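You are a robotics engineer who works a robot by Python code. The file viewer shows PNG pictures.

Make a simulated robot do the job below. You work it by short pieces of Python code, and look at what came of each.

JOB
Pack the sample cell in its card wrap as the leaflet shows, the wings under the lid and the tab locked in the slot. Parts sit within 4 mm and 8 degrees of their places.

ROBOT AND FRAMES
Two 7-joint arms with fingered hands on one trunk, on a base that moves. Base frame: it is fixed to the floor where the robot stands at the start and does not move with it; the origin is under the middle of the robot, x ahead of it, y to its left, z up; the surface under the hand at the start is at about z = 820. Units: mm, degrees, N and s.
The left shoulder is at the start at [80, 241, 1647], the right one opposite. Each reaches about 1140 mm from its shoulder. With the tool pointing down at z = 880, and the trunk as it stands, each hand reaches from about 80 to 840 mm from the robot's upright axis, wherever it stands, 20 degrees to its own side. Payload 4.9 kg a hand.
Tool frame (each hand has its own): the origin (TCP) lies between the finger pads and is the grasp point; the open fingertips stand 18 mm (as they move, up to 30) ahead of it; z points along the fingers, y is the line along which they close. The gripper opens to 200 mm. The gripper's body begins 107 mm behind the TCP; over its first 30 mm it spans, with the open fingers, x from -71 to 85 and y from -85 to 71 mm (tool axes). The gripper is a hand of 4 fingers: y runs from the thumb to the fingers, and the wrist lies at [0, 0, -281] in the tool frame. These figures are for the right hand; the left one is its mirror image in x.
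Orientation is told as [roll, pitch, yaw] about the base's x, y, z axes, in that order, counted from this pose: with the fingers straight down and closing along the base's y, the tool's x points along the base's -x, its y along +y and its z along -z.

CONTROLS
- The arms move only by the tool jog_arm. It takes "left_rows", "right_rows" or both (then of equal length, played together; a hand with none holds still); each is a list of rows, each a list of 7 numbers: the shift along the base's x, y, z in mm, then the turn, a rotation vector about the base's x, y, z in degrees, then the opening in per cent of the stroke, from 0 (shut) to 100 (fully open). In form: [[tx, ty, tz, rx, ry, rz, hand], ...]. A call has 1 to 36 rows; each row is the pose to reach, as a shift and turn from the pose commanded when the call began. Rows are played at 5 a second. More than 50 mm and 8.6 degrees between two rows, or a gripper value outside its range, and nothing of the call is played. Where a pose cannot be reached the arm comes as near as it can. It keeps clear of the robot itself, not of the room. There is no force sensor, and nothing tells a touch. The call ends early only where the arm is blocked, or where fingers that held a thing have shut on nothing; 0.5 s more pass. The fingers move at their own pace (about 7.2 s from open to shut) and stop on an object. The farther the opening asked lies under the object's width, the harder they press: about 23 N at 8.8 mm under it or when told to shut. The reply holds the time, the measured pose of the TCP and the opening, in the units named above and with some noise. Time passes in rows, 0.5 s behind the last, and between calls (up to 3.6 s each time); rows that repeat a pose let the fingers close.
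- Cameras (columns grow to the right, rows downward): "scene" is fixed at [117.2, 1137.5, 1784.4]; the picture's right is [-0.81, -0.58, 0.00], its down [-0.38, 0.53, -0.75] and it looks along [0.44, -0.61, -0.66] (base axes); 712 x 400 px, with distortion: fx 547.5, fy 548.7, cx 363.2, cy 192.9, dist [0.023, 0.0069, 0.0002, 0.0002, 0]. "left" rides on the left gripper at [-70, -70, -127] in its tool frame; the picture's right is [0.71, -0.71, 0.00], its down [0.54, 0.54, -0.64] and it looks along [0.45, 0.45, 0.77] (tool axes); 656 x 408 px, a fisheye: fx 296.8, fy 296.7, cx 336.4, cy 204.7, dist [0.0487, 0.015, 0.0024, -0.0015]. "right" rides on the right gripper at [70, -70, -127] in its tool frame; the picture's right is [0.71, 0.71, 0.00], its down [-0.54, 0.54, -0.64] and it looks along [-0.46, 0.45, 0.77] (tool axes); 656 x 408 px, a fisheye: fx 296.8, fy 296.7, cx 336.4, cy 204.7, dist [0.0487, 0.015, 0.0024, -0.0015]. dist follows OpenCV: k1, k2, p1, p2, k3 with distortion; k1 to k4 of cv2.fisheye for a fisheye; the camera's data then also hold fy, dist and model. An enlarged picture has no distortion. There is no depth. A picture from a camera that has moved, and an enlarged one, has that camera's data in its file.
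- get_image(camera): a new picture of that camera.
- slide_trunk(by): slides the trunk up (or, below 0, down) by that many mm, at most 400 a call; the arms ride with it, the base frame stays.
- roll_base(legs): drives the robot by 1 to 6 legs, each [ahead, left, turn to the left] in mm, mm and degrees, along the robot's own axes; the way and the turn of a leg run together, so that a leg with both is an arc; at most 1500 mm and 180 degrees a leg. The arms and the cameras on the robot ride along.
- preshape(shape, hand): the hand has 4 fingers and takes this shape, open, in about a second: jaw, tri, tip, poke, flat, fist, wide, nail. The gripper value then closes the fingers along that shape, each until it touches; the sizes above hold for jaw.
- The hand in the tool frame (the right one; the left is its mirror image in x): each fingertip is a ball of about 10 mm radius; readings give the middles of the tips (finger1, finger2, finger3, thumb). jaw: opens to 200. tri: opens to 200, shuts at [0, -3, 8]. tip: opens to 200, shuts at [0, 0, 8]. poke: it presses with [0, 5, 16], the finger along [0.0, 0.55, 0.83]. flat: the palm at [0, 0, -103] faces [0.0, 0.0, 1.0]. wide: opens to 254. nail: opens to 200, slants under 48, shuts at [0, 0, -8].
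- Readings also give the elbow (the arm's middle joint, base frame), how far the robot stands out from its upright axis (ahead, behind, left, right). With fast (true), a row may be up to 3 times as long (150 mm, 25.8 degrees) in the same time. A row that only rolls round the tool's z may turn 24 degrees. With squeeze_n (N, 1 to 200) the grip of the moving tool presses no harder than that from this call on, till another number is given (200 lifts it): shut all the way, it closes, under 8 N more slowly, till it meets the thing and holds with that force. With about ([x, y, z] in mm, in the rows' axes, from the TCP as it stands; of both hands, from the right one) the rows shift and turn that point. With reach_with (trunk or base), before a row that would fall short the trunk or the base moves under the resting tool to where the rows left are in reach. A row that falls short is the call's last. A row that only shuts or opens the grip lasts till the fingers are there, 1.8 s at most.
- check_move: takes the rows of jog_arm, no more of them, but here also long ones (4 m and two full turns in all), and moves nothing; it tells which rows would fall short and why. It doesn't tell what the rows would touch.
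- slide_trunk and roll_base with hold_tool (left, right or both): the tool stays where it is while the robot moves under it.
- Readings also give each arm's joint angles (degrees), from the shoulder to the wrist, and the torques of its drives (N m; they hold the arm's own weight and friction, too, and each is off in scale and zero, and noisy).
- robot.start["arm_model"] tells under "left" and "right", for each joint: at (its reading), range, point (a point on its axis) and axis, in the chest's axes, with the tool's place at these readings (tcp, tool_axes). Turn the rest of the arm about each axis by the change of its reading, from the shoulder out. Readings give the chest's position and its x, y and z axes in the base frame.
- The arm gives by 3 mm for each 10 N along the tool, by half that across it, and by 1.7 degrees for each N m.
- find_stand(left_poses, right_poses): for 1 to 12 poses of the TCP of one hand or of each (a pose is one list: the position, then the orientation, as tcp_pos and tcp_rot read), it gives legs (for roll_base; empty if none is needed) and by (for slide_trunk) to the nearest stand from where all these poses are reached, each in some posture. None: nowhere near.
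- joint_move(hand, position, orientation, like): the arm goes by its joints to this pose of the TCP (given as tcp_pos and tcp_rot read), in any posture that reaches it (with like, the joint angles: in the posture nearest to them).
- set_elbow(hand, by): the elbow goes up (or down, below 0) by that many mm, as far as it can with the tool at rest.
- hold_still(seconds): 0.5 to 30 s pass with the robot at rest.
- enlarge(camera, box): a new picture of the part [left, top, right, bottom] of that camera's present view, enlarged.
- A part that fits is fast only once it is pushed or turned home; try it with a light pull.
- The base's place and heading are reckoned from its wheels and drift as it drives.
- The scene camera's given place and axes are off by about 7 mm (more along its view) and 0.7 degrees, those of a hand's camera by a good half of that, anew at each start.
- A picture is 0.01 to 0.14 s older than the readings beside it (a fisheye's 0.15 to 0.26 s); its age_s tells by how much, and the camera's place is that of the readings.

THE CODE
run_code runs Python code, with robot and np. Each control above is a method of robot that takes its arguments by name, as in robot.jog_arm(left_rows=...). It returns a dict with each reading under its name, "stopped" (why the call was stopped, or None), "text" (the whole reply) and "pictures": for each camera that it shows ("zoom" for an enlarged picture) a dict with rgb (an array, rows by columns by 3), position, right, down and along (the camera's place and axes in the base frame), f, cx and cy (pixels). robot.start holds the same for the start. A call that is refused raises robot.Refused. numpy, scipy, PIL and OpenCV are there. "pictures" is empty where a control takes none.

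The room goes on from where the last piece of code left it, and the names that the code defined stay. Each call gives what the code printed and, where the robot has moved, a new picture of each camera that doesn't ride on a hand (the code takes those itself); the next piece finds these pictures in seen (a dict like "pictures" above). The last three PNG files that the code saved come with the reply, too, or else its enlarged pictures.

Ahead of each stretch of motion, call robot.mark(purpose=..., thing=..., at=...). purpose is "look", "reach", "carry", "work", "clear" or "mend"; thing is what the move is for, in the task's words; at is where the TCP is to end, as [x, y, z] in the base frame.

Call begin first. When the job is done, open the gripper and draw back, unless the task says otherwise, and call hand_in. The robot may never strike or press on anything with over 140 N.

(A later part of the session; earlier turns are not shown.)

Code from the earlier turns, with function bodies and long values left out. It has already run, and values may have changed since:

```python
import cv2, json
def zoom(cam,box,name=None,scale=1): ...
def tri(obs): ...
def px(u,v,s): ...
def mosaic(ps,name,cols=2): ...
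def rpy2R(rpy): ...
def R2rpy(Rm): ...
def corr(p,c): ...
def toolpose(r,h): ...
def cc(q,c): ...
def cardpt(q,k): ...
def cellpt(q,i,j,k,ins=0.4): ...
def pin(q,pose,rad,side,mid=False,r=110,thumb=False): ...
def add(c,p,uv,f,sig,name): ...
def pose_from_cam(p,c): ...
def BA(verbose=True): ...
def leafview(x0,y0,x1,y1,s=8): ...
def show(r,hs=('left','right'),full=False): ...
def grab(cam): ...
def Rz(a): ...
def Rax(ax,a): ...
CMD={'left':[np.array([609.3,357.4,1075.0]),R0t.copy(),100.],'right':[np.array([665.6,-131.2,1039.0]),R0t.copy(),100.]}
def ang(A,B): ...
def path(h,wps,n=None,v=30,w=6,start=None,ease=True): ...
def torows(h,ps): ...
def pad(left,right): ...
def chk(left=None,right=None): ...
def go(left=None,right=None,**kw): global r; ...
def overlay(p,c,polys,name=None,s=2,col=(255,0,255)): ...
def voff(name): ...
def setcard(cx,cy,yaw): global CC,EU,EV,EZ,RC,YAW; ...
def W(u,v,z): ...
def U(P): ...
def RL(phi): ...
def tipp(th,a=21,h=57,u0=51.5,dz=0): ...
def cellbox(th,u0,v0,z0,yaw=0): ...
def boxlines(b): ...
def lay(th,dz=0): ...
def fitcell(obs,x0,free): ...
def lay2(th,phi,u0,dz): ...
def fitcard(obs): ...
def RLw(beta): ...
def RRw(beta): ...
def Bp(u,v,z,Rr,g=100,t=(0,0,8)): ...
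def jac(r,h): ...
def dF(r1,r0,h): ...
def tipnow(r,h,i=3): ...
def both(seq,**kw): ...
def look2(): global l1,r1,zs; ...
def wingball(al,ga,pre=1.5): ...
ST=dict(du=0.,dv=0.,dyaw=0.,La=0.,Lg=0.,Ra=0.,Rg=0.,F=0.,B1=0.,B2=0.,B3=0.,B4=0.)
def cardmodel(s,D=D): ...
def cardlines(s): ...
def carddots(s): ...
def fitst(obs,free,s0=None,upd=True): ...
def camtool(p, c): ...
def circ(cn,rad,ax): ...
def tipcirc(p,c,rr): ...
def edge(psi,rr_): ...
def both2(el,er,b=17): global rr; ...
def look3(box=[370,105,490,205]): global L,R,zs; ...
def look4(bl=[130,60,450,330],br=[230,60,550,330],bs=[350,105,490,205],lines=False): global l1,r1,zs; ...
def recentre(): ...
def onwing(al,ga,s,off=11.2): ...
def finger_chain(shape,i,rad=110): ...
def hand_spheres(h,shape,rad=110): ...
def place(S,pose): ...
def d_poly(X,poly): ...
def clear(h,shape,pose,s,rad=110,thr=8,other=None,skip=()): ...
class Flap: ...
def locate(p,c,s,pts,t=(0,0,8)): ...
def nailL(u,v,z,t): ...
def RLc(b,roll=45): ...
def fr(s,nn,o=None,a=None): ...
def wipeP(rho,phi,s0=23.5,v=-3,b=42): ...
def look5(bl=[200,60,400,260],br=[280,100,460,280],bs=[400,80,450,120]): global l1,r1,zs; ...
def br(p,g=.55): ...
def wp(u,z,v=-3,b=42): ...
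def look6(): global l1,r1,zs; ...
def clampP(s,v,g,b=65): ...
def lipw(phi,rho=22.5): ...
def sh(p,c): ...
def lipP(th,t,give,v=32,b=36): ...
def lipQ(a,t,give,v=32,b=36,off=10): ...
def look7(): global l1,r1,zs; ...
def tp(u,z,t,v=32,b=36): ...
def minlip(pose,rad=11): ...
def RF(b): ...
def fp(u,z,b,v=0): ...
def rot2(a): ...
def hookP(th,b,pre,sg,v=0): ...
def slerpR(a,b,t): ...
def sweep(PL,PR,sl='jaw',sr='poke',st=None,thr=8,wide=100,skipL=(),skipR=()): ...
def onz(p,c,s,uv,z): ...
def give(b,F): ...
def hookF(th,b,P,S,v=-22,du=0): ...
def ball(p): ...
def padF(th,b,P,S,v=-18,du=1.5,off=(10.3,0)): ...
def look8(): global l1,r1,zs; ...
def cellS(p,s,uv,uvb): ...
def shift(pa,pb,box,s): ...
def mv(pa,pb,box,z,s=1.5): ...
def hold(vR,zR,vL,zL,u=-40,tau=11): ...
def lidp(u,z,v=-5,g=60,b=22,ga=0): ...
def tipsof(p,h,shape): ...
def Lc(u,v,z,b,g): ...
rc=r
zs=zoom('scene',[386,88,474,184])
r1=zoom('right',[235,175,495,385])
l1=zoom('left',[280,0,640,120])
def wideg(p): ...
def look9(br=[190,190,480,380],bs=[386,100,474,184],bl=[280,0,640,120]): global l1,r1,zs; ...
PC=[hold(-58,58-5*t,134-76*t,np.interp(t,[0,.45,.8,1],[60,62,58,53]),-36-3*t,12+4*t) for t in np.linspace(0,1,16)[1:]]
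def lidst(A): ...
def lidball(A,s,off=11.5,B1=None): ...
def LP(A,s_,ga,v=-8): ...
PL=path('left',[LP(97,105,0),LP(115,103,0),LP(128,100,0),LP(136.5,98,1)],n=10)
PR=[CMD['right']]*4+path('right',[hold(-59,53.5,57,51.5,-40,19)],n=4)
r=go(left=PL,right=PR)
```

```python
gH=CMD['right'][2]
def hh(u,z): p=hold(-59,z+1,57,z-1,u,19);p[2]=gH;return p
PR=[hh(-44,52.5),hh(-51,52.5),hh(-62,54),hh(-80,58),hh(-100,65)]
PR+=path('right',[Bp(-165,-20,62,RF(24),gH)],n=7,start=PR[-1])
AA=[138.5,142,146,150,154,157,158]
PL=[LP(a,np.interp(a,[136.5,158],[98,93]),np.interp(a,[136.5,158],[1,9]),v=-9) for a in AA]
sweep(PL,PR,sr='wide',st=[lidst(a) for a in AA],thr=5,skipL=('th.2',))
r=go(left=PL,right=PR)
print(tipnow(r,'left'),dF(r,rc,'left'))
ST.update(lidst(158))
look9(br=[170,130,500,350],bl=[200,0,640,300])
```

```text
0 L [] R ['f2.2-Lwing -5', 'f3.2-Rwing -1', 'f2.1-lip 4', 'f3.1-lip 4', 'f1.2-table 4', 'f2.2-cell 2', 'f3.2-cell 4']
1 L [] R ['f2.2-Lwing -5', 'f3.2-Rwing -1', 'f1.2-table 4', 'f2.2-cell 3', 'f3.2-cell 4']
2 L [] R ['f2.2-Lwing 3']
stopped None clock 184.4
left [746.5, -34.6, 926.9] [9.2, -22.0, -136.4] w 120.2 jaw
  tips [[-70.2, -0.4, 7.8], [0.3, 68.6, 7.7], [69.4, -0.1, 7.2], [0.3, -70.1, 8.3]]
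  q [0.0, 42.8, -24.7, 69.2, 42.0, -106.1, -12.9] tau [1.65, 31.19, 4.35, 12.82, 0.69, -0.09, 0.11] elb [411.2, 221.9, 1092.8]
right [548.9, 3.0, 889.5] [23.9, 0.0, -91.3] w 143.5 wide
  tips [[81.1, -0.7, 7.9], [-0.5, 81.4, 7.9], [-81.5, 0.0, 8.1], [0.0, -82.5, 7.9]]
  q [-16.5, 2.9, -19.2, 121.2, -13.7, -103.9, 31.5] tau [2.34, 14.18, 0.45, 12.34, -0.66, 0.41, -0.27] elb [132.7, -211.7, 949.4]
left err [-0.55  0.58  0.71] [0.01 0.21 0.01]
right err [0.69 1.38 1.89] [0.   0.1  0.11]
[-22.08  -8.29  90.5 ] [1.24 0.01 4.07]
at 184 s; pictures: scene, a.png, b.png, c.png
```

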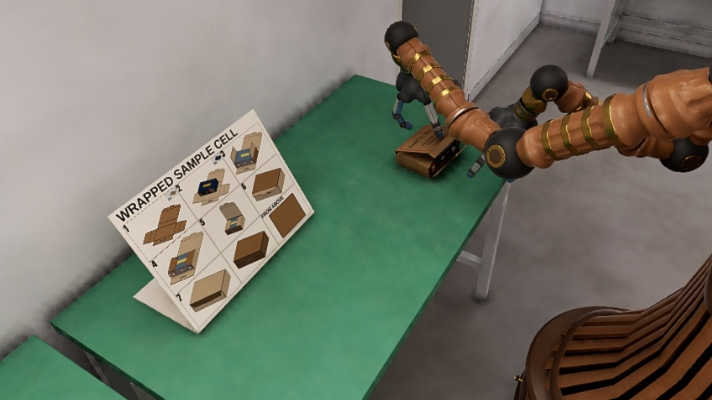

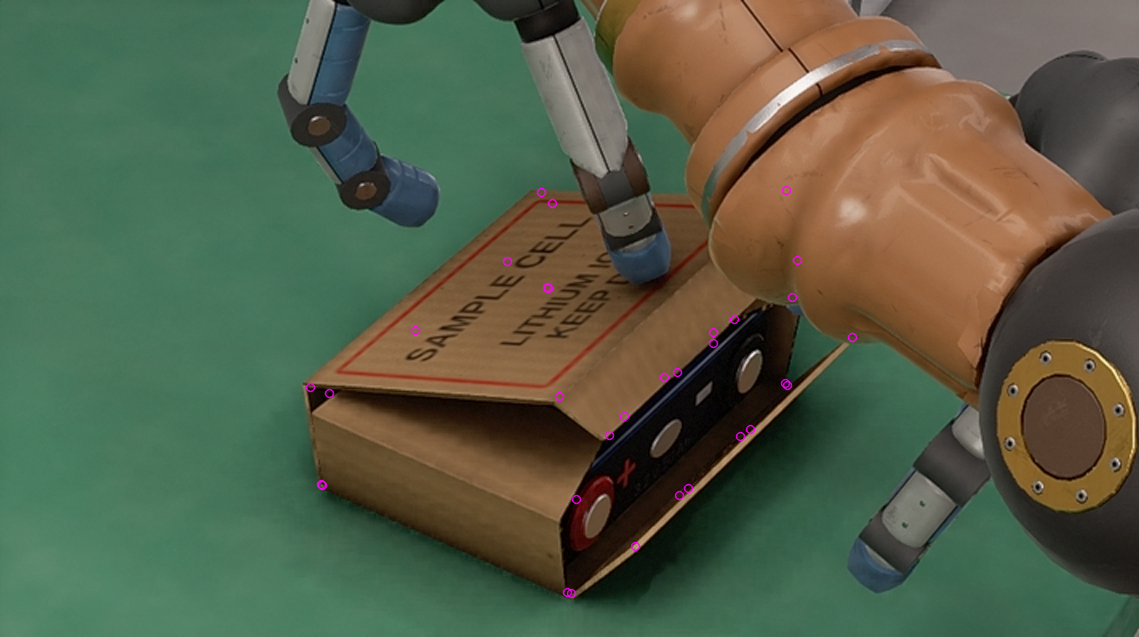

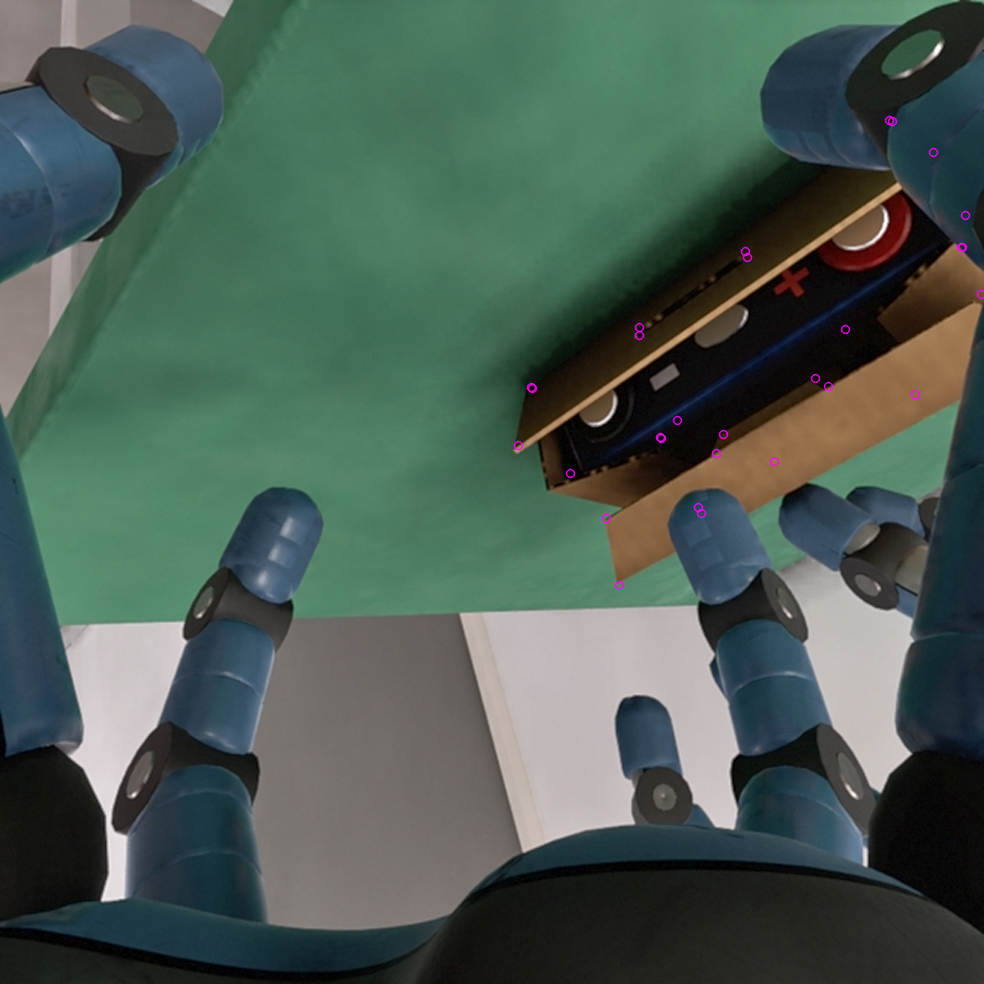

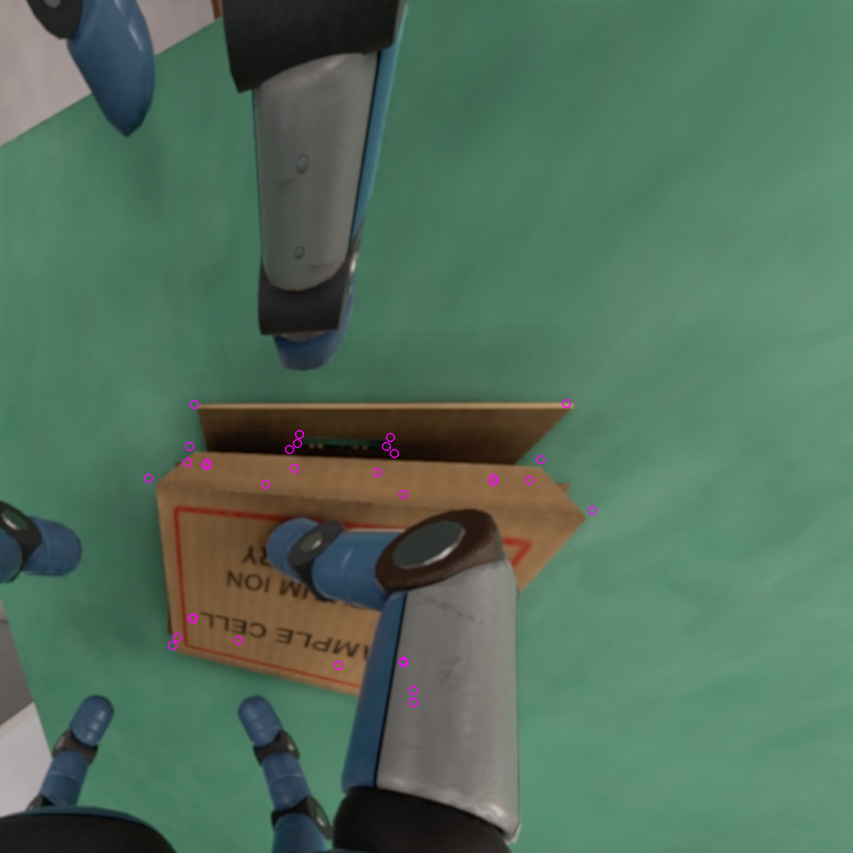

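```python
robot.mark(purpose='reach',thing='front wall of the card wrap',at=list(map(float,fp(-64,28,48,-32)[0])))
r=robot.preshape(shape='poke',hand='right');CMD['right'][2]=100;rc2=r;show(r,['right'])
def lid2(A,B1,pre=0,v=-12,off=11.0,dz=-3,du=0):
    h=np.array([54.5+du,1.7])+43.2*np.array([np.cos(np.radians(B1)),np.sin(np.radians(B1))]);a=np.radians(A)
    d=np.array([np.cos(a),np.sin(a)]);n=np.array([np.sin(a),-np.cos(a)]);re=h+[10.8-pre,dz];q=h+off*n-re
    s=-(q@d)+np.sqrt((q@d)**2-q@q+99**2);f=h+off*n+s*d
    return lidp(f[0],f[1],v=v,ga=np.degrees(np.arctan2(f[1]-re[1],re[0]-f[0])))
for A,B1,zt in[(158,78,28),(163,90,28),(168,91,24),(173,91,16),(178,91,12)]:
    p=lid2(A,B1);s={**ST,'B1':B1,'B2':A-B1,'F':94};m=cardmodel(s)
    print(A,tipsof(p,'left','jaw')[2:],'lip',U(m['lipL'])[[0,2]].round(1),'tab',U(m['tabL'])[[0,2]].round(1),clear('left','jaw',p,s,rad=70,thr=5),clear('right','poke',fp(-64,zt,48,-32),s,thr=8,other=('left','jaw',p,70)))
chk([lid2(158,78),lid2(163,90),lid2(168,91),lid2(173,91),lid2(178,91)],[fp(-100,32,48,-32),fp(-64,28,48,-32),fp(-64,24,48,-32),fp(-64,16,45,-32),fp(-64,12,42,-32)])
```

```text
stopped None clock 186.0
right [549.0, 2.9, 889.5] [23.9, 0.0, -91.3] w 0.0 poke
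  tips [[33.4, -0.2, -38.2], [0.0, 31.9, -37.8], [-33.3, -1.2, -37.7], [0.1, 2.1, 6.8]]
  q [-16.5, 2.9, -19.2, 121.2, -13.7, -104.0, 31.4] tau [1.68, 14.52, 0.99, 11.7, -0.68, 0.54, -0.11] elb [132.7, -211.7, 949.4]
158 [[74.0, -12.0, 41.0], [-13.0, -12.0, 87.0]] lip [-55.8  67.5] tab [-49.4  60.8] ['f3.2-back 0', 'f3.2-lid 0', 'th.2-lid 0'] ['th.2-front -0', 'f2.1-lid 4', 'f2.2-lid 4', 'f2.1-lip 4', 'f2.2-lip 4', 'th.2-cell 8']
163 [[65.0, -12.0, 42.0], [-26.0, -12.0, 81.0]] lip [-66.4  58. ] tab [-59.4  51.8] ['f3.2-back -0', 'f3.2-lid 0', 'th.2-lid 0', 'f3.2-cell 4'] ['th.2-front -0', 'f2.1-lid 5', 'f2.2-lid 4', 'f2.1-lip 5', 'f2.2-lip 4', 'th.2-cell 8', 'f2.1-other_th.2 17', 'f2.2-other_th.2 17']
168 [[65.0, -12.0, 42.0], [-29.0, -12.0, 74.0]] lip [-67.8  47.4] tab [-60.4  41.8] ['f3.2-back -0', 'f3.2-lid 0', 'th.2-lid 0', 'f3.2-cell 4'] ['th.2-front -0', 'f2.2-lid 8', 'f2.2-lip 8', 'th.2-cell 8', 'f2.1-other_th.2 15', 'f2.2-other_th.2 15']
173 [[65.0, -12.0, 42.0], [-31.0, -12.0, 66.0]] lip [-67.6  36.8] tab [-59.7  31.9] ['f3.2-back -0', 'f3.2-lid 0', 'th.2-lid 0', 'f3.2-cell 4'] ['th.2-front -1', 'th.2-table 6', 'th.2-cell 8', 'f2.1-other_th.2 14', 'f2.2-other_th.2 14']
178 [[65.0, -12.0, 42.0], [-33.0, -12.0, 59.0]] lip [-66.5  26.2] tab [-58.2  22.1] ['f3.2-back -0', 'f3.2-lid 0', 'th.2-lid 0', 'f3.2-cell 4'] ['th.2-front -1', 'th.2-lip 3', 'th.2-tab 7', 'th.1-table 4', 'th.2-table 2', 'th.2-cell 8', 'f2.1-other_th.2 13', 'f2.2-other_th.2 13']
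5 every row is in reach
left fingertips at the last pose, as now bent (base frame): [[687.0, -85.0, 914.0], [784.0, -87.0, 896.0], [780.0, 3.0, 860.0], [683.0, 7.0, 877.0]]
right fingertips at the last pose, as now bent (base frame): [[622.0, 22.0, 865.0], [646.0, -11.0, 886.0], [622.0, -44.0, 865.0], [653.0, -11.0, 833.0]]
at 186 s; pictures: scene
```

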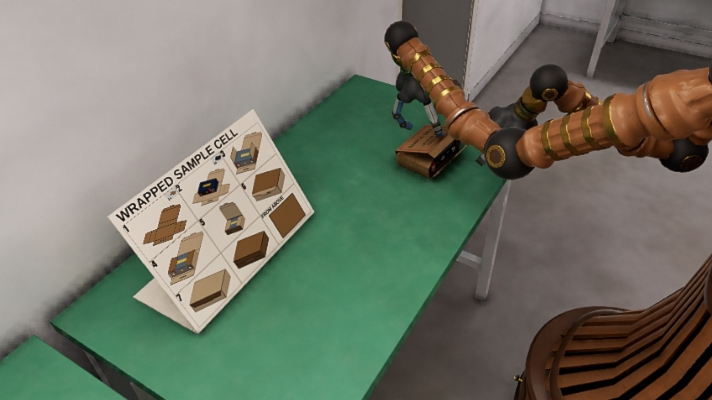

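```python
PR=path('right',[fp(-102,31,48,-32)],n=5,ease=False);PR+=path('right',[fp(-80,29,49,-32),fp(-62,29,49,-32)],n=6,start=PR[-1])
PL=path('left',[lid2(158,77)],n=5);PL+=[PL[-1]]*2;PL+=path('left',[lid2(164,90,pre=1)],n=5,start=PL[-1])
robot.mark(purpose='work',thing='front wall and lid (close the wrap)',at=list(map(float,PR[-1][0])))
r=go(left=PL,right=PR)
print(tipnow(r,'right'),dF(r,rc2,'right'),tipnow(r,'left'),tipnow(r,'left',2),dF(r,rc,'left'))
ST.update(B1=90,B2=74,F=93,La=85,Ra=85,Lg=90,Rg=90)
def look10(br=[290,70,500,270],bs=[390,130,470,185],bl=[290,80,540,290]):
    global l1,r1,zs
    zs=zoom('scene',bs);overlay(zs,'S',carddots(ST),'a.png',1.6)
    r1=zoom('right',br);overlay(r1,'R',carddots(ST),'b.png',1.6)
    l1=zoom('left',bl);overlay(l1,'L',carddots(ST),'c.png',1.3)
look10()
```

```text
stopped None clock 188.9
left [742.7, -37.9, 903.1] [-1.4, -30.7, -131.7] w 120.6 jaw
  tips [[-70.2, -0.4, 7.8], [-0.4, 70.1, 7.5], [69.9, 1.4, 7.7], [0.3, -70.1, 8.3]]
  q [-4.0, 50.6, -22.4, 48.3, 46.5, -107.4, -15.3] tau [0.73, 34.05, 3.77, 11.98, 1.19, -0.9, 0.17] elb [448.8, 200.7, 1142.7]
right [647.3, -10.8, 854.3] [48.8, -0.2, -91.5] w 0.0 poke
  tips [[34.0, 0.5, -38.7], [-0.8, 33.9, -38.4], [-35.2, -0.5, -37.7], [1.0, -0.4, 8.6]]
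  q [-15.4, -3.1, -17.6, 111.6, -28.3, -67.5, 35.0] tau [2.85, 12.76, 1.55, 14.54, -1.42, 1.34, -0.17] elb [87.7, -227.8, 949.1]
left err [-1.34  0.2  -0.02] [ 0.05 -0.41 -0.03]
right err [-0.8   2.04  1.75] [-0.19  0.21 -0.09]
[-62.68 -29.01  30.03] [ 1.4   1.63 -4.25] [-28.47 -11.65  78.98] [ 64.38 -12.68  42.46] [ 4.37 -0.3   0.46]
at 189 s; pictures: scene, a.png, b.png, c.png
```

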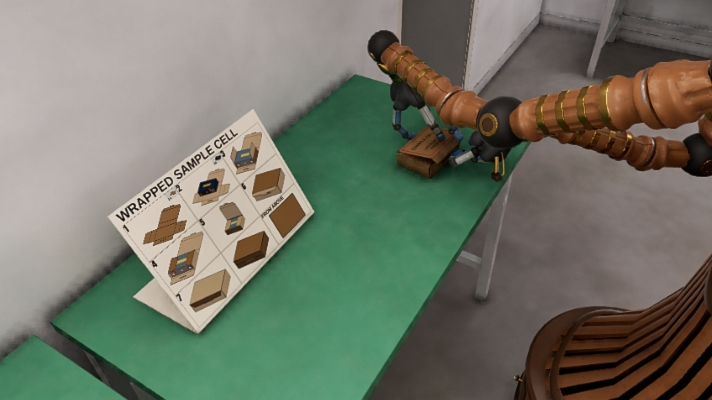

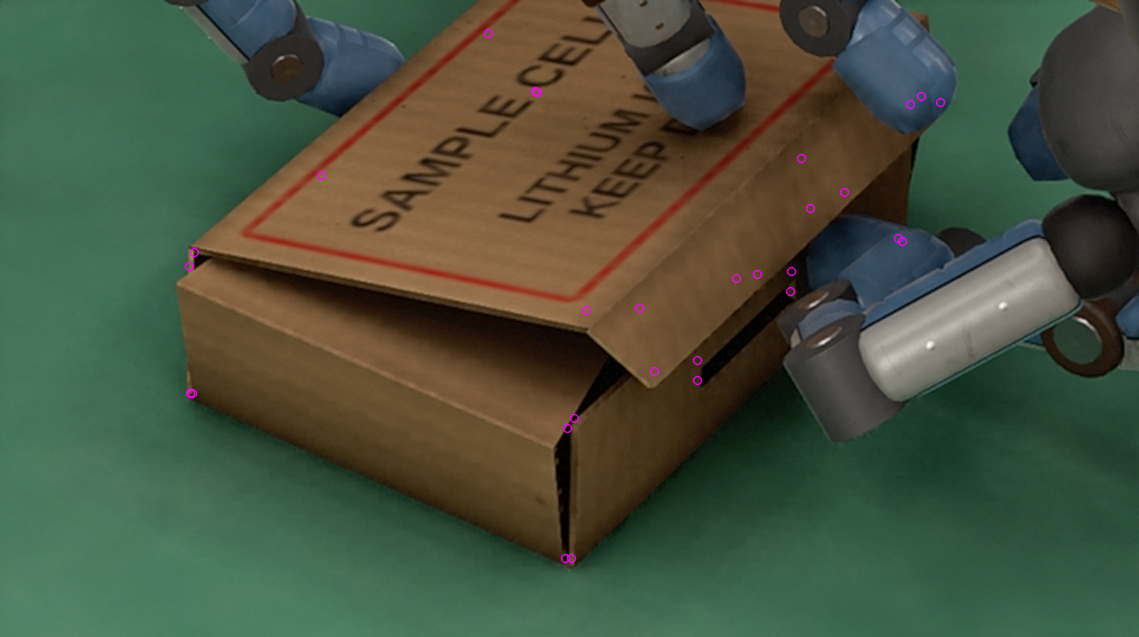

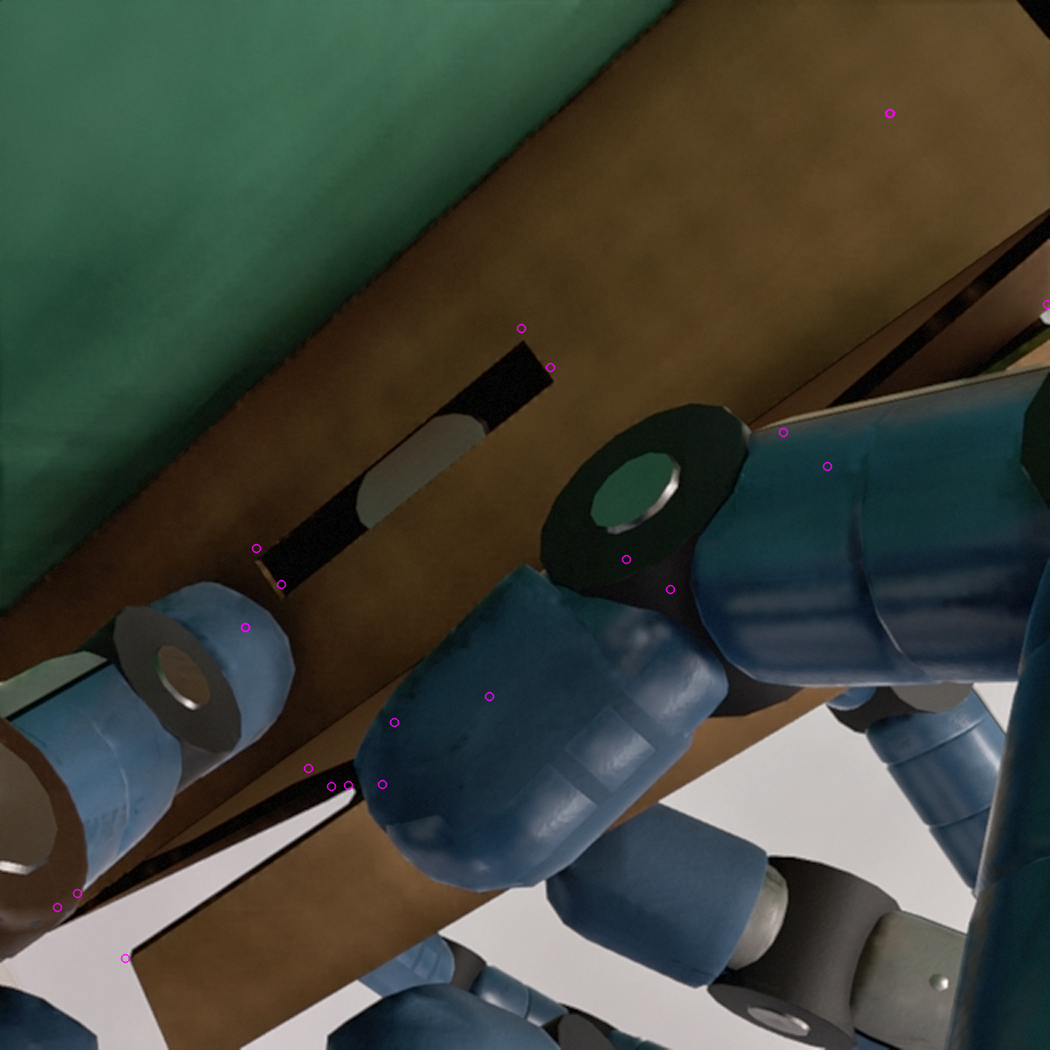

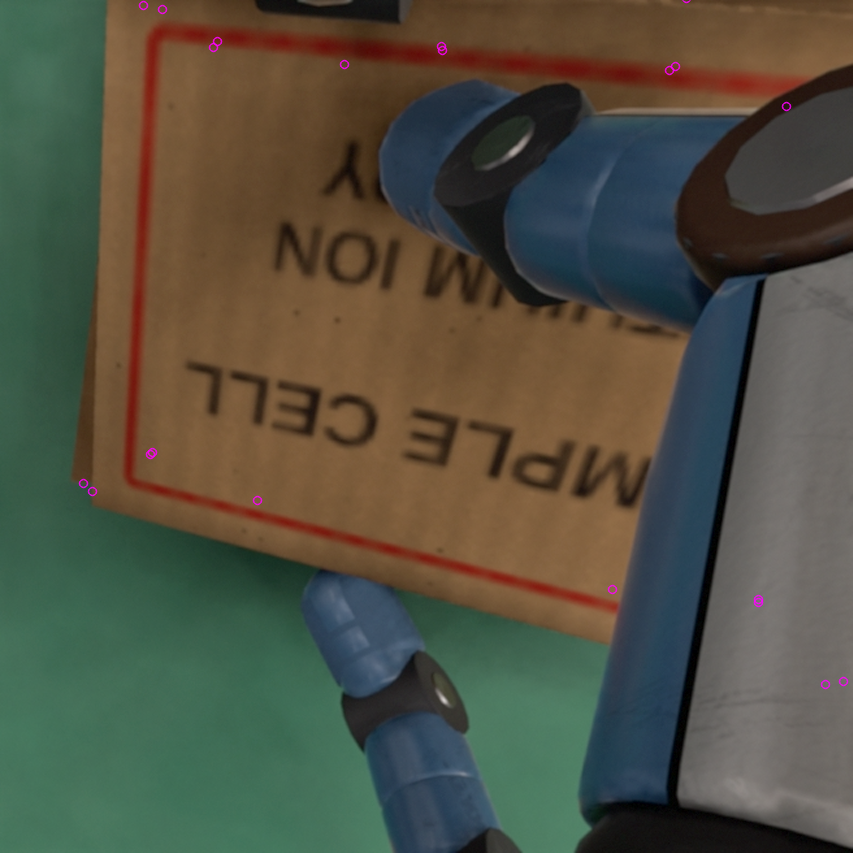

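```python
o=fitst([(zs,'S',1.6,{'lidL':(589,330),'lipL':(650,388),'lidR':(928,14),'bkL':(191,246),'Lc_b':(177,286),'Lc_f':(554,447),'f0L':(573,566),'fL':(575,416),'sbL':(702,364),'saL':(702,385)}),
(r1,'R',1.6,{'saL':(524,341),'sbL':(553,381),'saR':(256,562),'sbR':(282,598),'lipR':(131,958)}),
(l1,'L',1.3,{'bkR':(93,505),'Rc_b':(72,480)})],['du','dv','dyaw','dz','F','La','Ra','B1','B2','B3'])
m=cardmodel(ST)
for k in['bkL','lidL','lipL','tabL','fL','sbL','saL']: print(k,U(m[k]))
```

```text
{'du': -1.75, 'dv': 0.65, 'dyaw': -0.29, 'dz': 1.5, 'F': 93.99, 'La': 75.97, 'Ra': 79.38, 'B1': 86.49, 'B2': 79.61, 'B3': 71.39} res [-1.4 -1.   0.6 -0.3  0.4 -1.  -0.4  1.2  0.2 -0.3  0.3  0.7  0.5 -0.8  0.2  1.3 -0.3  0.1 -0.4 -0.1  0.5  0.2  0.6  0.2  0.5  0.2  0.4  0.2 -2.  -1.1  0.  -0.5 -0.
  0.1] voff [ 0.3 -0.1  0.4 -2.1 -0.7 -0.5 -0.2  1.1 -1.8]
bkL [55.79 79.36 45.12]
lidL [-54.09  79.92  72.31]
lipL [-66.78  67.48  52.5 ]
tabL [-60.09  18.15  46.31]
fL [-53.67  78.91  43.3 ]
sbL [-55.17  22.92  25.84]
saL [-55.59  22.92  19.91]
at 189 s; pictures: none, as the robot has not moved
```

```python
PL=path('left',[lid2(172,90,pre=2,off=13.2),lid2(177.6,90,pre=2,off=13.2)],n=8)
PR=path('right',[fp(-60.7,14.3,44,-33)],n=6)
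print(tipsof(PL[-1],'left','jaw'),clear('right','poke',PR[-1],{**ST,'B2':91},thr=6))
r=go(left=PL,right=PR)
print(tipnow(r,'right'),dF(r,rc2,'right'),tipnow(r,'left'),tipnow(r,'left',2),dF(r,rc,'left'))
ST.update(B1=88,B2=89.6,B3=74)
look10(br=[300,110,460,250],bl=[290,40,540,250])
```

```text
[[-26.0, -104.0, 98.0], [71.0, -104.0, 78.0], [63.0, -12.0, 42.0], [-34.0, -12.0, 62.0]] ['th.2-front -6', 'th.2-lip 1', 'th.2-table 4', 'th.2-cell 4']
stopped None clock 190.8
left [733.4, -38.5, 897.1] [7.1, -23.7, -135.5] w 119.2 jaw
  tips [[-70.2, -0.4, 7.8], [-0.4, 70.1, 7.5], [70.1, 0.1, 8.1], [-0.5, -68.9, 9.0]]
  q [0.1, 42.2, -26.1, 65.9, 43.2, -104.5, -13.2] tau [0.57, 30.21, 4.41, 11.71, 0.86, -0.38, 0.2] elb [408.3, 224.2, 1090.8]
right [648.0, -12.4, 841.2] [44.0, -0.1, -91.3] w 0.0 poke
  tips [[34.0, 0.5, -38.7], [-0.8, 33.9, -38.4], [-35.2, -0.5, -37.7], [1.0, -0.4, 8.6]]
  q [-14.9, -1.1, -17.1, 110.0, -24.0, -71.4, 33.1] tau [3.57, 15.79, 1.58, 12.71, -1.28, 1.62, -0.07] elb [107.5, -221.3, 947.2]
left err [-2.18 -0.61  1.52] [0.16 0.18 0.09]
right err [-1.86  1.48  2.85] [-0.1   0.    0.11]
[-62.47 -30.57  16.43] [-4.62  0.06 -0.55] [-35.64 -14.12  63.03] [ 61.07 -12.54  43.27] [2.74 0.58 4.85]
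at 191 s; pictures: scene, a.png, b.png, c.png
```

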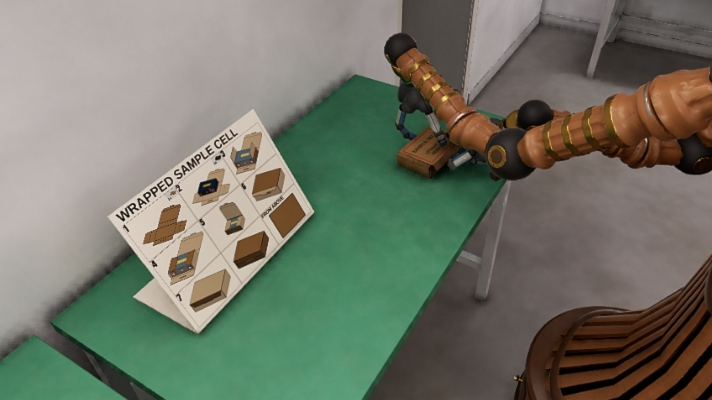

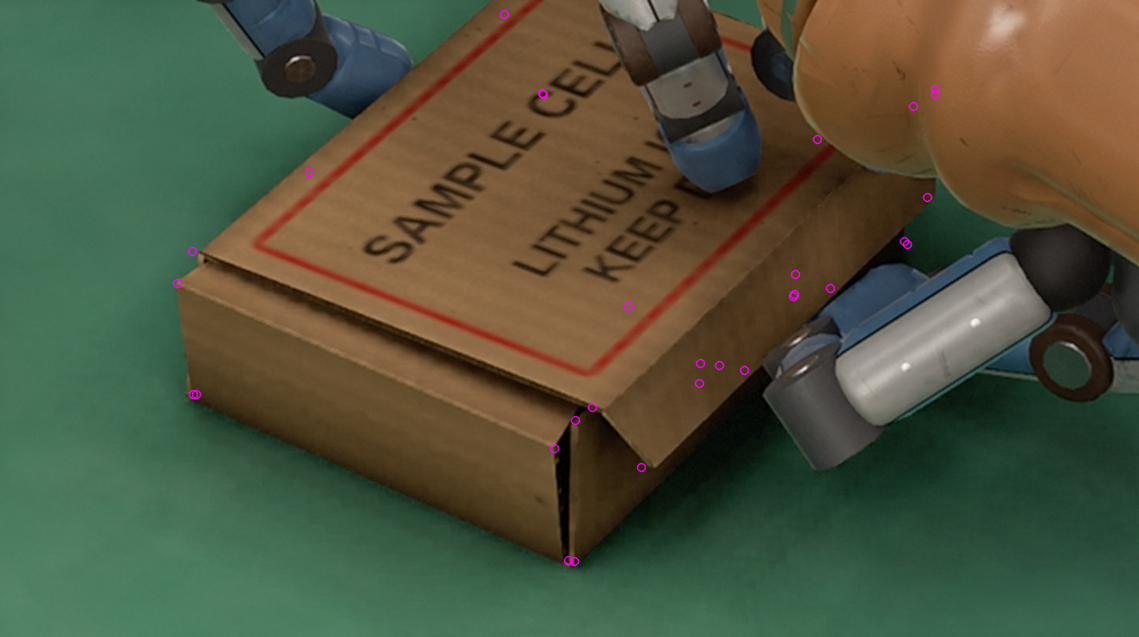

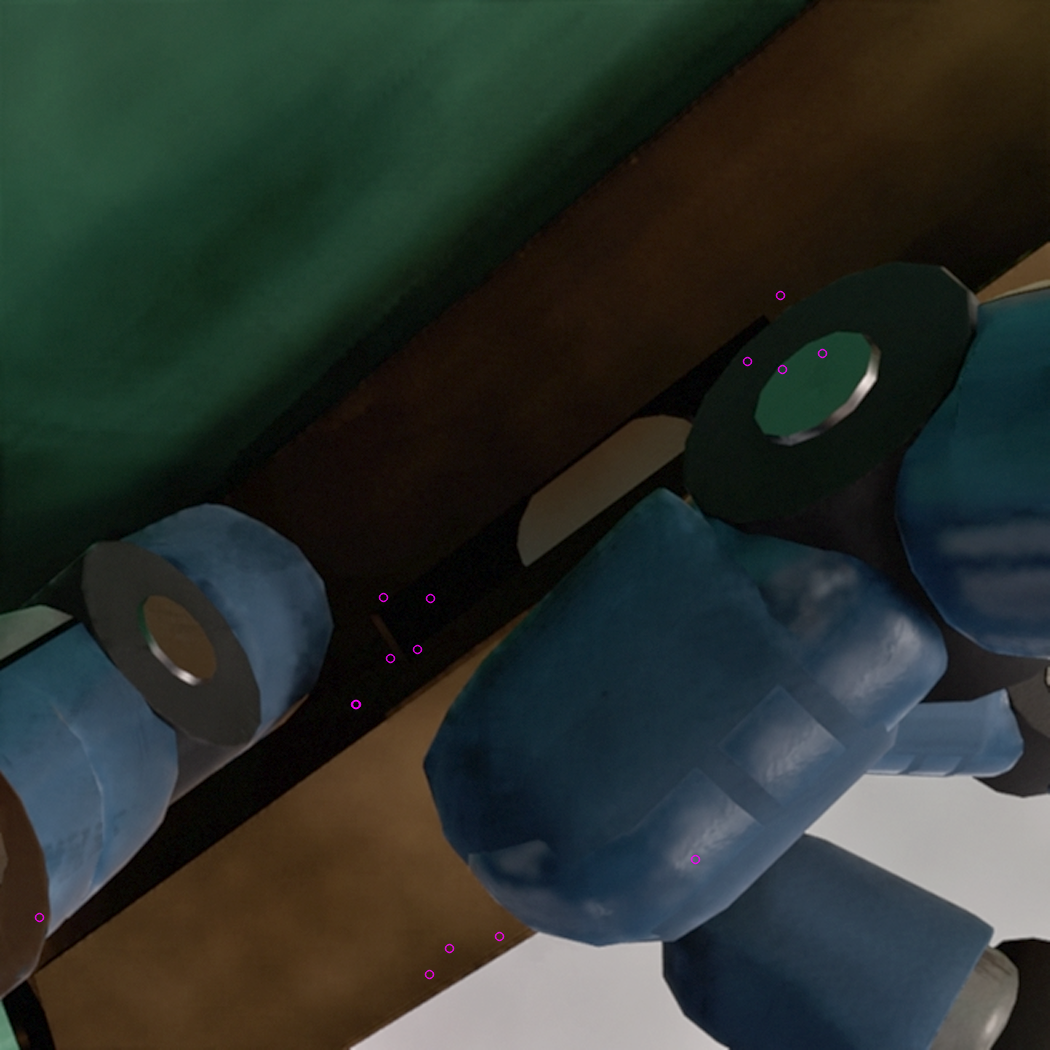

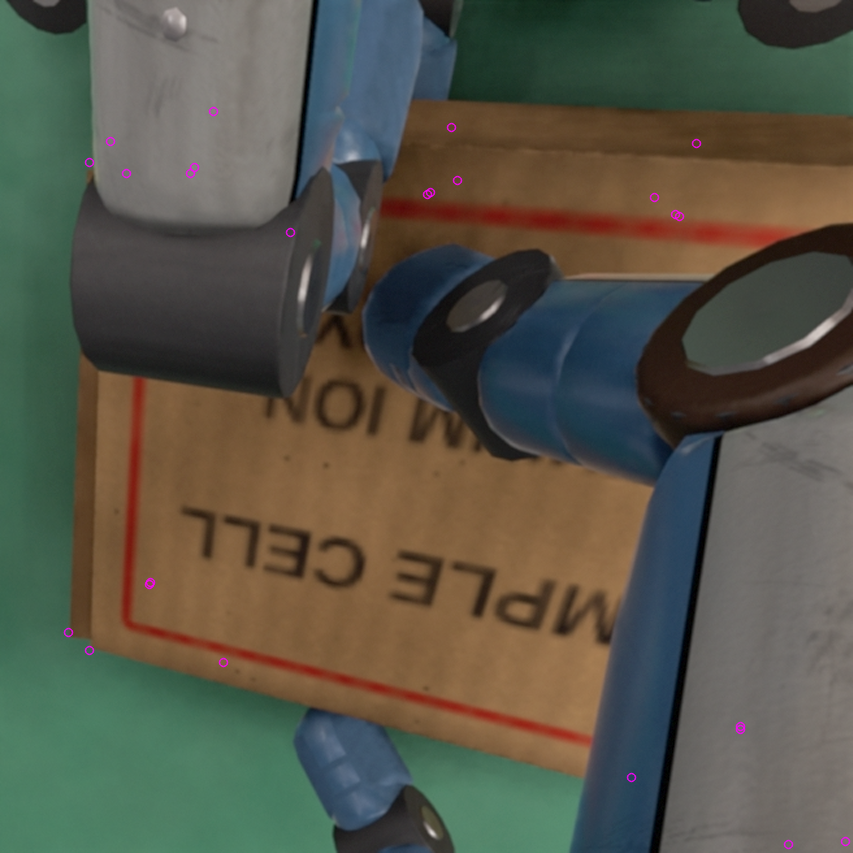

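```python
def bright(cam,box,name,n=6,gam=.4,s=1.5,dots=False):
    ps=[zoom(cam,box) for _ in range(n)];im=np.mean([np.asarray(p['rgb'],float) for p in ps],0)
    im=cv2.GaussianBlur(im,(0,0),.8);im=np.clip(255*(im/np.percentile(im,97))**gam,0,255)
    p=dict(ps[0]);p['rgb']=255*(im/255)**(1/.75);overlay(p,{'right':'R','left':'L','scene':'S'}[cam],carddots(ST) if dots else [],name,s);return p
rb=bright('right',[335,160,405,225],'a.png')
o=fitst([(zs,'S',1.6,{'lidL':(601,410),'lipL':(653,466),'bkL':(201,254),'Lc_b':(178,286),'Lc_f':(554,447),'f0L':(573,566),'fL':(575,416)}),
(r1,'R',1.6,{'saL':(766,316),'saR':(372,616),'lipR':(35,975)}),
(l1,'L',1.3,{'bkR':(90,648),'Rc_b':(70,634)})],['du','dv','dyaw','dz','F','La','Ra','B1','B2','B3'])
m=cardmodel(ST)
for k in['bkL','lidL','lipL','tabL','fL','sbL','saL']: print(k,U(m[k]))
```

```text
{'du': -1.84, 'dv': 0.63, 'dyaw': -0.23, 'dz': 1.35, 'F': 94.6, 'La': 76.34, 'Ra': 79.77, 'B1': 90.76, 'B2': 85.73, 'B3': 72.07} res [-0.2 -1.2  0.1 -0.2 -0.3  0.4 -0.  -0.3  0.3  0.5  0.4 -0.8 -0.3  1.2  0.5  0.4  0.4  0.2 -0.8 -0.9  0.1 -0.4 -0.1  0.3] voff [ 0.1 -0.2  0.3 -0.7 -0.3 -0.3  0.1  1.6 -1.5]
bkL [52.4  79.41 45.05]
lidL [-60.58  79.87  51.98]
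lipL [-69.22  67.4   30.1 ]
tabL [-61.42  18.07  25.36]
fL [-53.41  78.84  43.12]
sbL [-55.03  22.84  25.67]
saL [-55.51  22.85  19.74]
at 191 s; pictures: a.png
```

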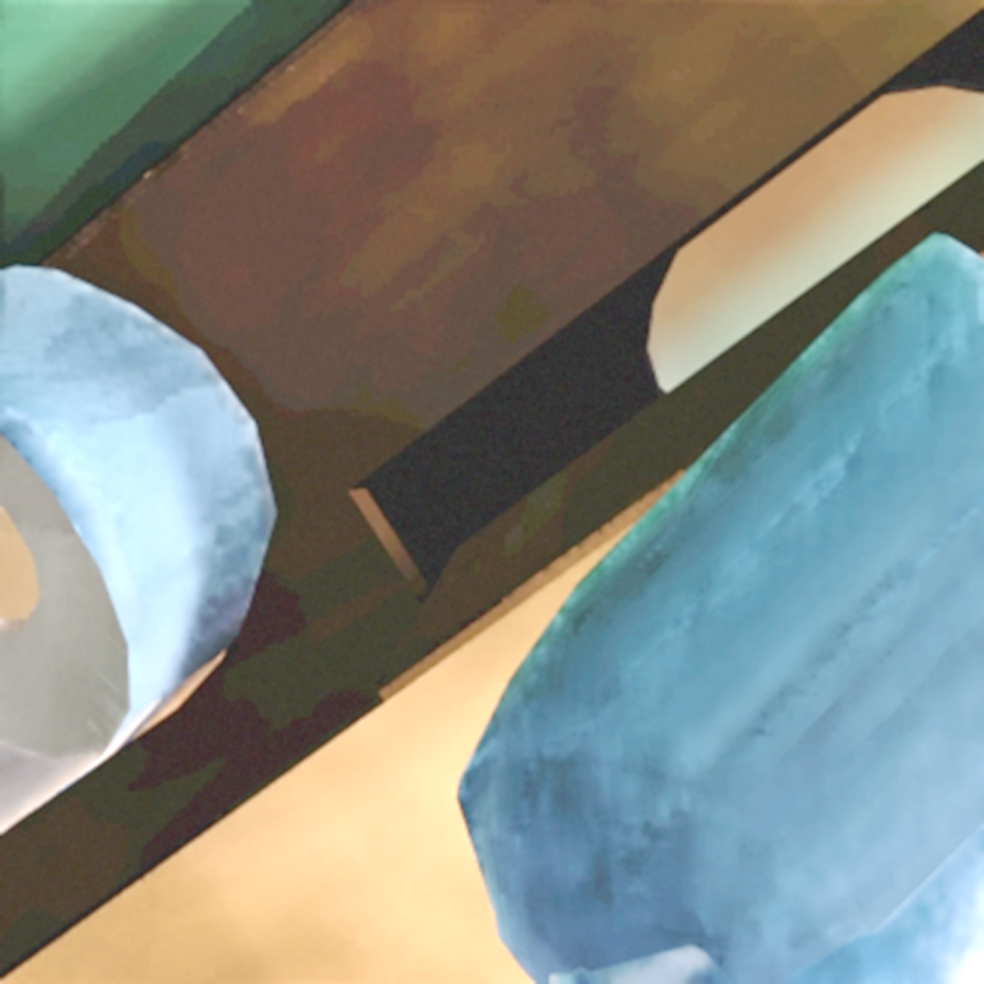

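```python
pl=lid2(179.75,90,pre=2,off=13.2);print(tipsof(pl,'left','jaw'),U(pl[0]+pl[1]@[0,-70,8])-U(CMD['left'][0]+CMD['left'][1]@[0,-70,8]))
PL=path('left',[pl],n=3)
PR=[fp(-62,12.5,44,-33),fp(-67,12,44,-33),fp(-77,12.5,44,-32),fp(-86,19,44,-30),fp(-87,28,44,-28),fp(-81,31,44,-28),fp(-74.5,31,44,-28)]
robot.mark(purpose='work',thing='tab (into the slot)',at=list(map(float,fp(-67.5,31,44,-28)[0])))
r=go(left=PL,right=PR)
print(tipnow(r,'right'),dF(r,rc2,'right'),tipnow(r,'left'),tipnow(r,'left',2),dF(r,rc,'left'))
ST.update(B2=87.8,B3=78,F=86)
look10(br=[300,110,460,250],bl=[290,40,540,250])
rb=bright('right',[330,120,420,210],'c.png')
```

```text
[[-28.0, -104.0, 95.0], [70.0, -104.0, 78.0], [63.0, -12.0, 42.0], [-34.0, -12.0, 58.0]] [-0.62 -0.   -3.32]
stopped None clock 192.6
left [734.2, -37.2, 895.5] [8.4, -22.4, -136.3] w 119.8 jaw
  tips [[-70.2, -0.4, 7.8], [-0.4, 70.1, 7.5], [70.1, 0.1, 8.1], [-0.3, -70.6, 8.3]]
  q [0.6, 41.0, -26.6, 68.3, 42.2, -104.0, -13.4] tau [0.9, 29.03, 4.03, 12.06, 0.66, -0.2, 0.11] elb [404.9, 225.9, 1083.6]
right [637.2, -8.3, 856.3] [43.9, 0.0, -91.3] w 0.0 poke
  tips [[34.0, 0.5, -38.7], [-0.8, 33.9, -38.4], [-35.2, -0.5, -37.7], [0.2, -0.6, 8.4]]
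  q [-15.5, -1.6, -17.8, 112.9, -24.7, -74.1, 33.2] tau [2.5, 14.69, 0.89, 14.72, -1.05, 1.24, 0.04] elb [104.6, -221.7, 946.5]
left err [-0.2   0.66  1.41] [ 0.25  0.37 -0.2 ]
right err [1.01 0.24 1.25] [0.   0.1  0.11]
[-73.66 -27.52  31.53] [ 1.03  0.58 -4.32] [-35.17 -11.    60.19] [ 63.13 -11.38  43.09] [2.01 0.69 6.33]
at 193 s; pictures: scene, a.png, b.png, c.png
```

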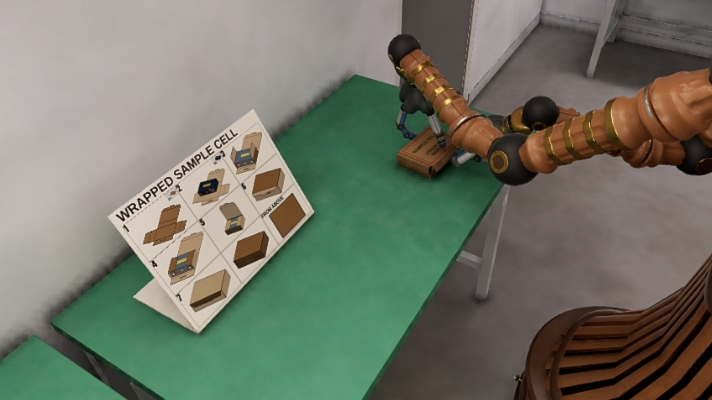

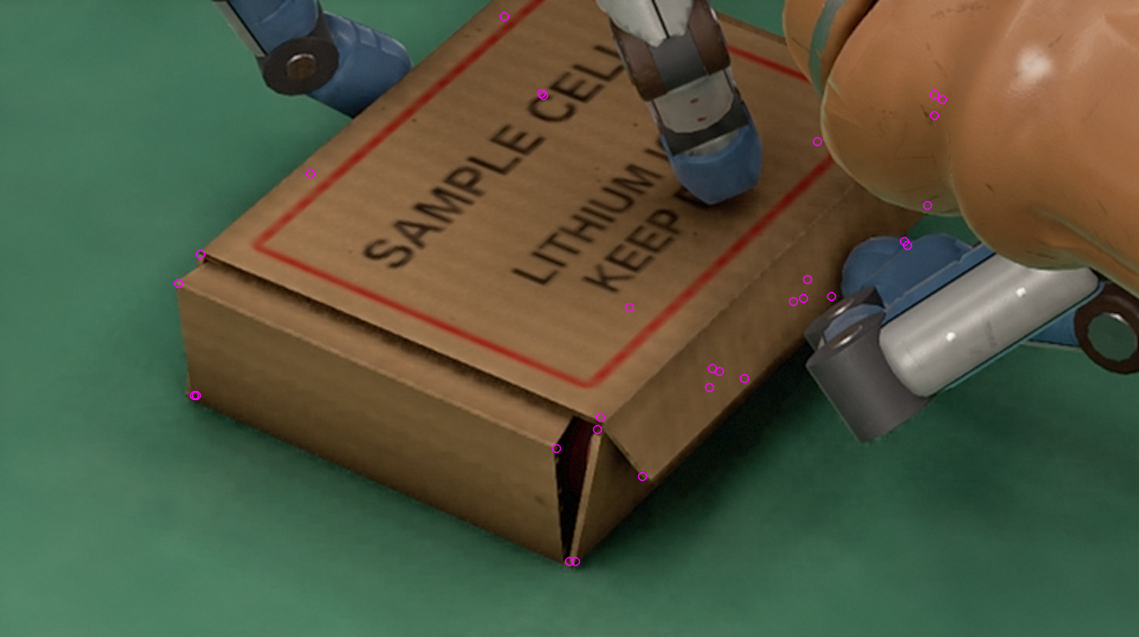

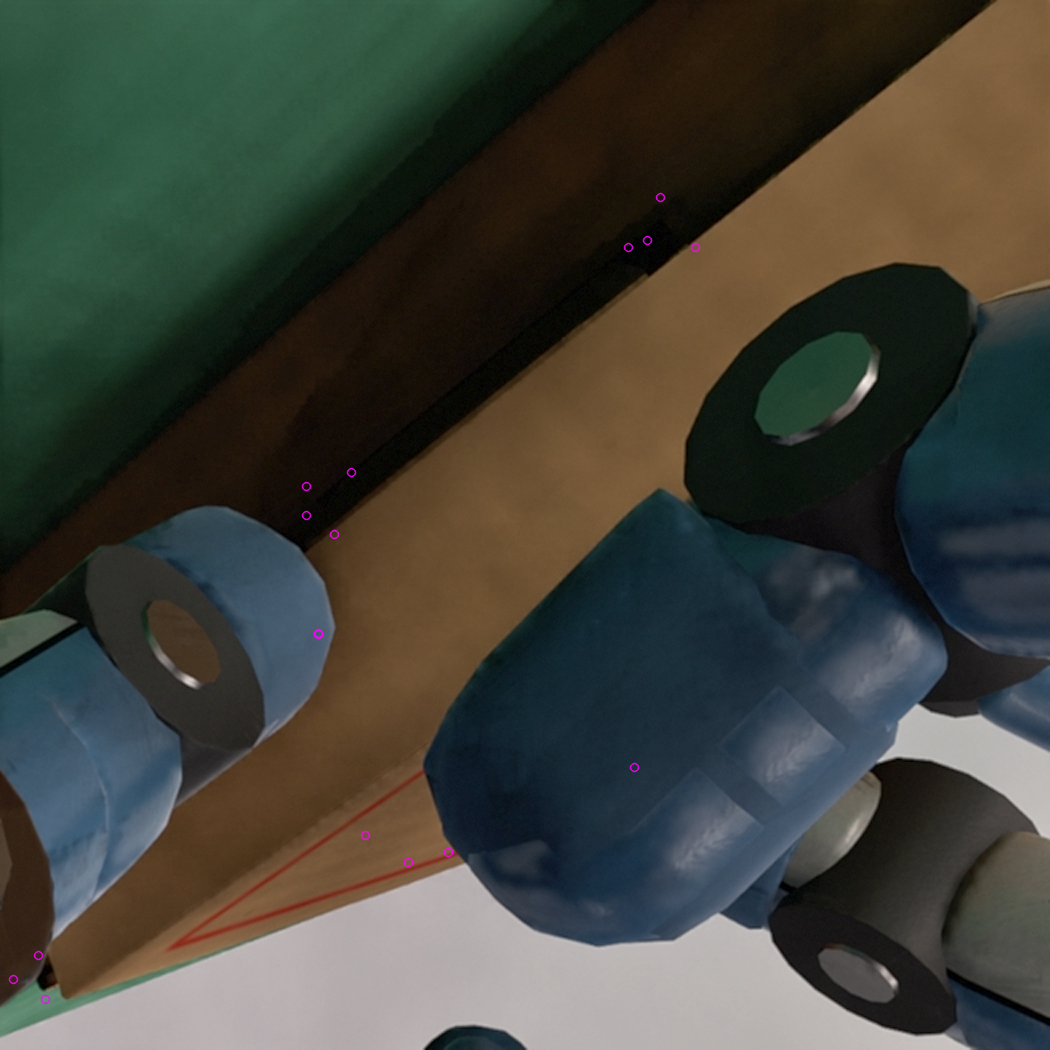

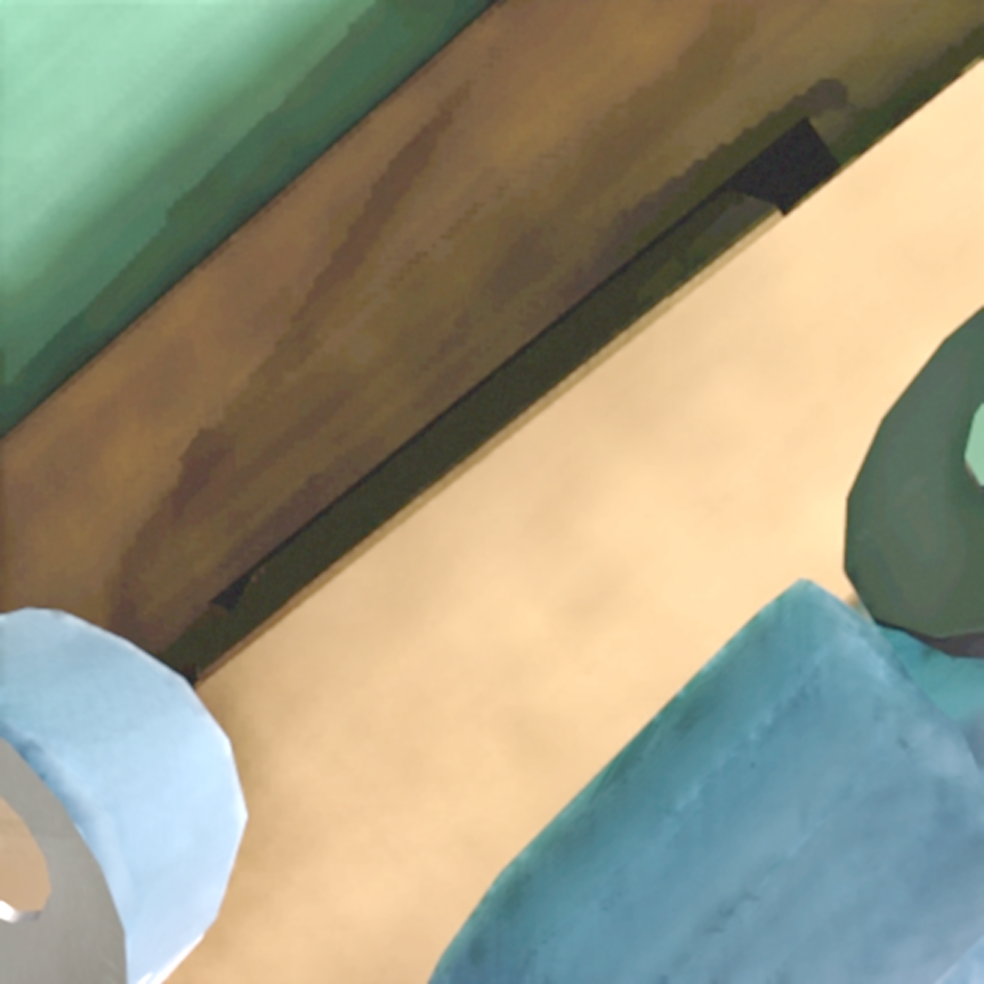

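```python
r0=r
r=go(right=path('right',[fp(-65.5,31,44,-28)],n=5))
print(tipnow(r,'right'),dF(r,r0,'right'),tipnow(r,'left'),tipnow(r,'left',2),dF(r,rc,'left'))
ST.update(B3=92,F=87)
look10(br=[300,110,460,250],bl=[290,40,540,250])
rb=bright('right',[330,120,420,210],'c.png')
```

```text
stopped None clock 193.8
right [643.4, -7.0, 857.0] [43.9, 0.0, -91.3] w 0.0 poke
  tips [[34.0, 0.5, -38.7], [-0.8, 33.9, -38.4], [-35.2, -0.5, -37.7], [0.2, -0.6, 8.4]]
  q [-15.3, -0.7, -17.6, 112.0, -24.2, -73.9, 32.9] tau [2.88, 15.23, 1.4, 14.42, -1.56, 1.84, -0.08] elb [108.0, -219.2, 947.9]
right err [-1.78  1.76  1.95] [0.   0.1  0.11]
[-67.49 -26.07  32.23] [-3.1  -0.08  0.39] [-35.36 -11.04  59.86] [ 62.98 -11.36  43.  ] [2.28 0.77 5.82]
at 194 s; pictures: scene, a.png, b.png, c.png
```

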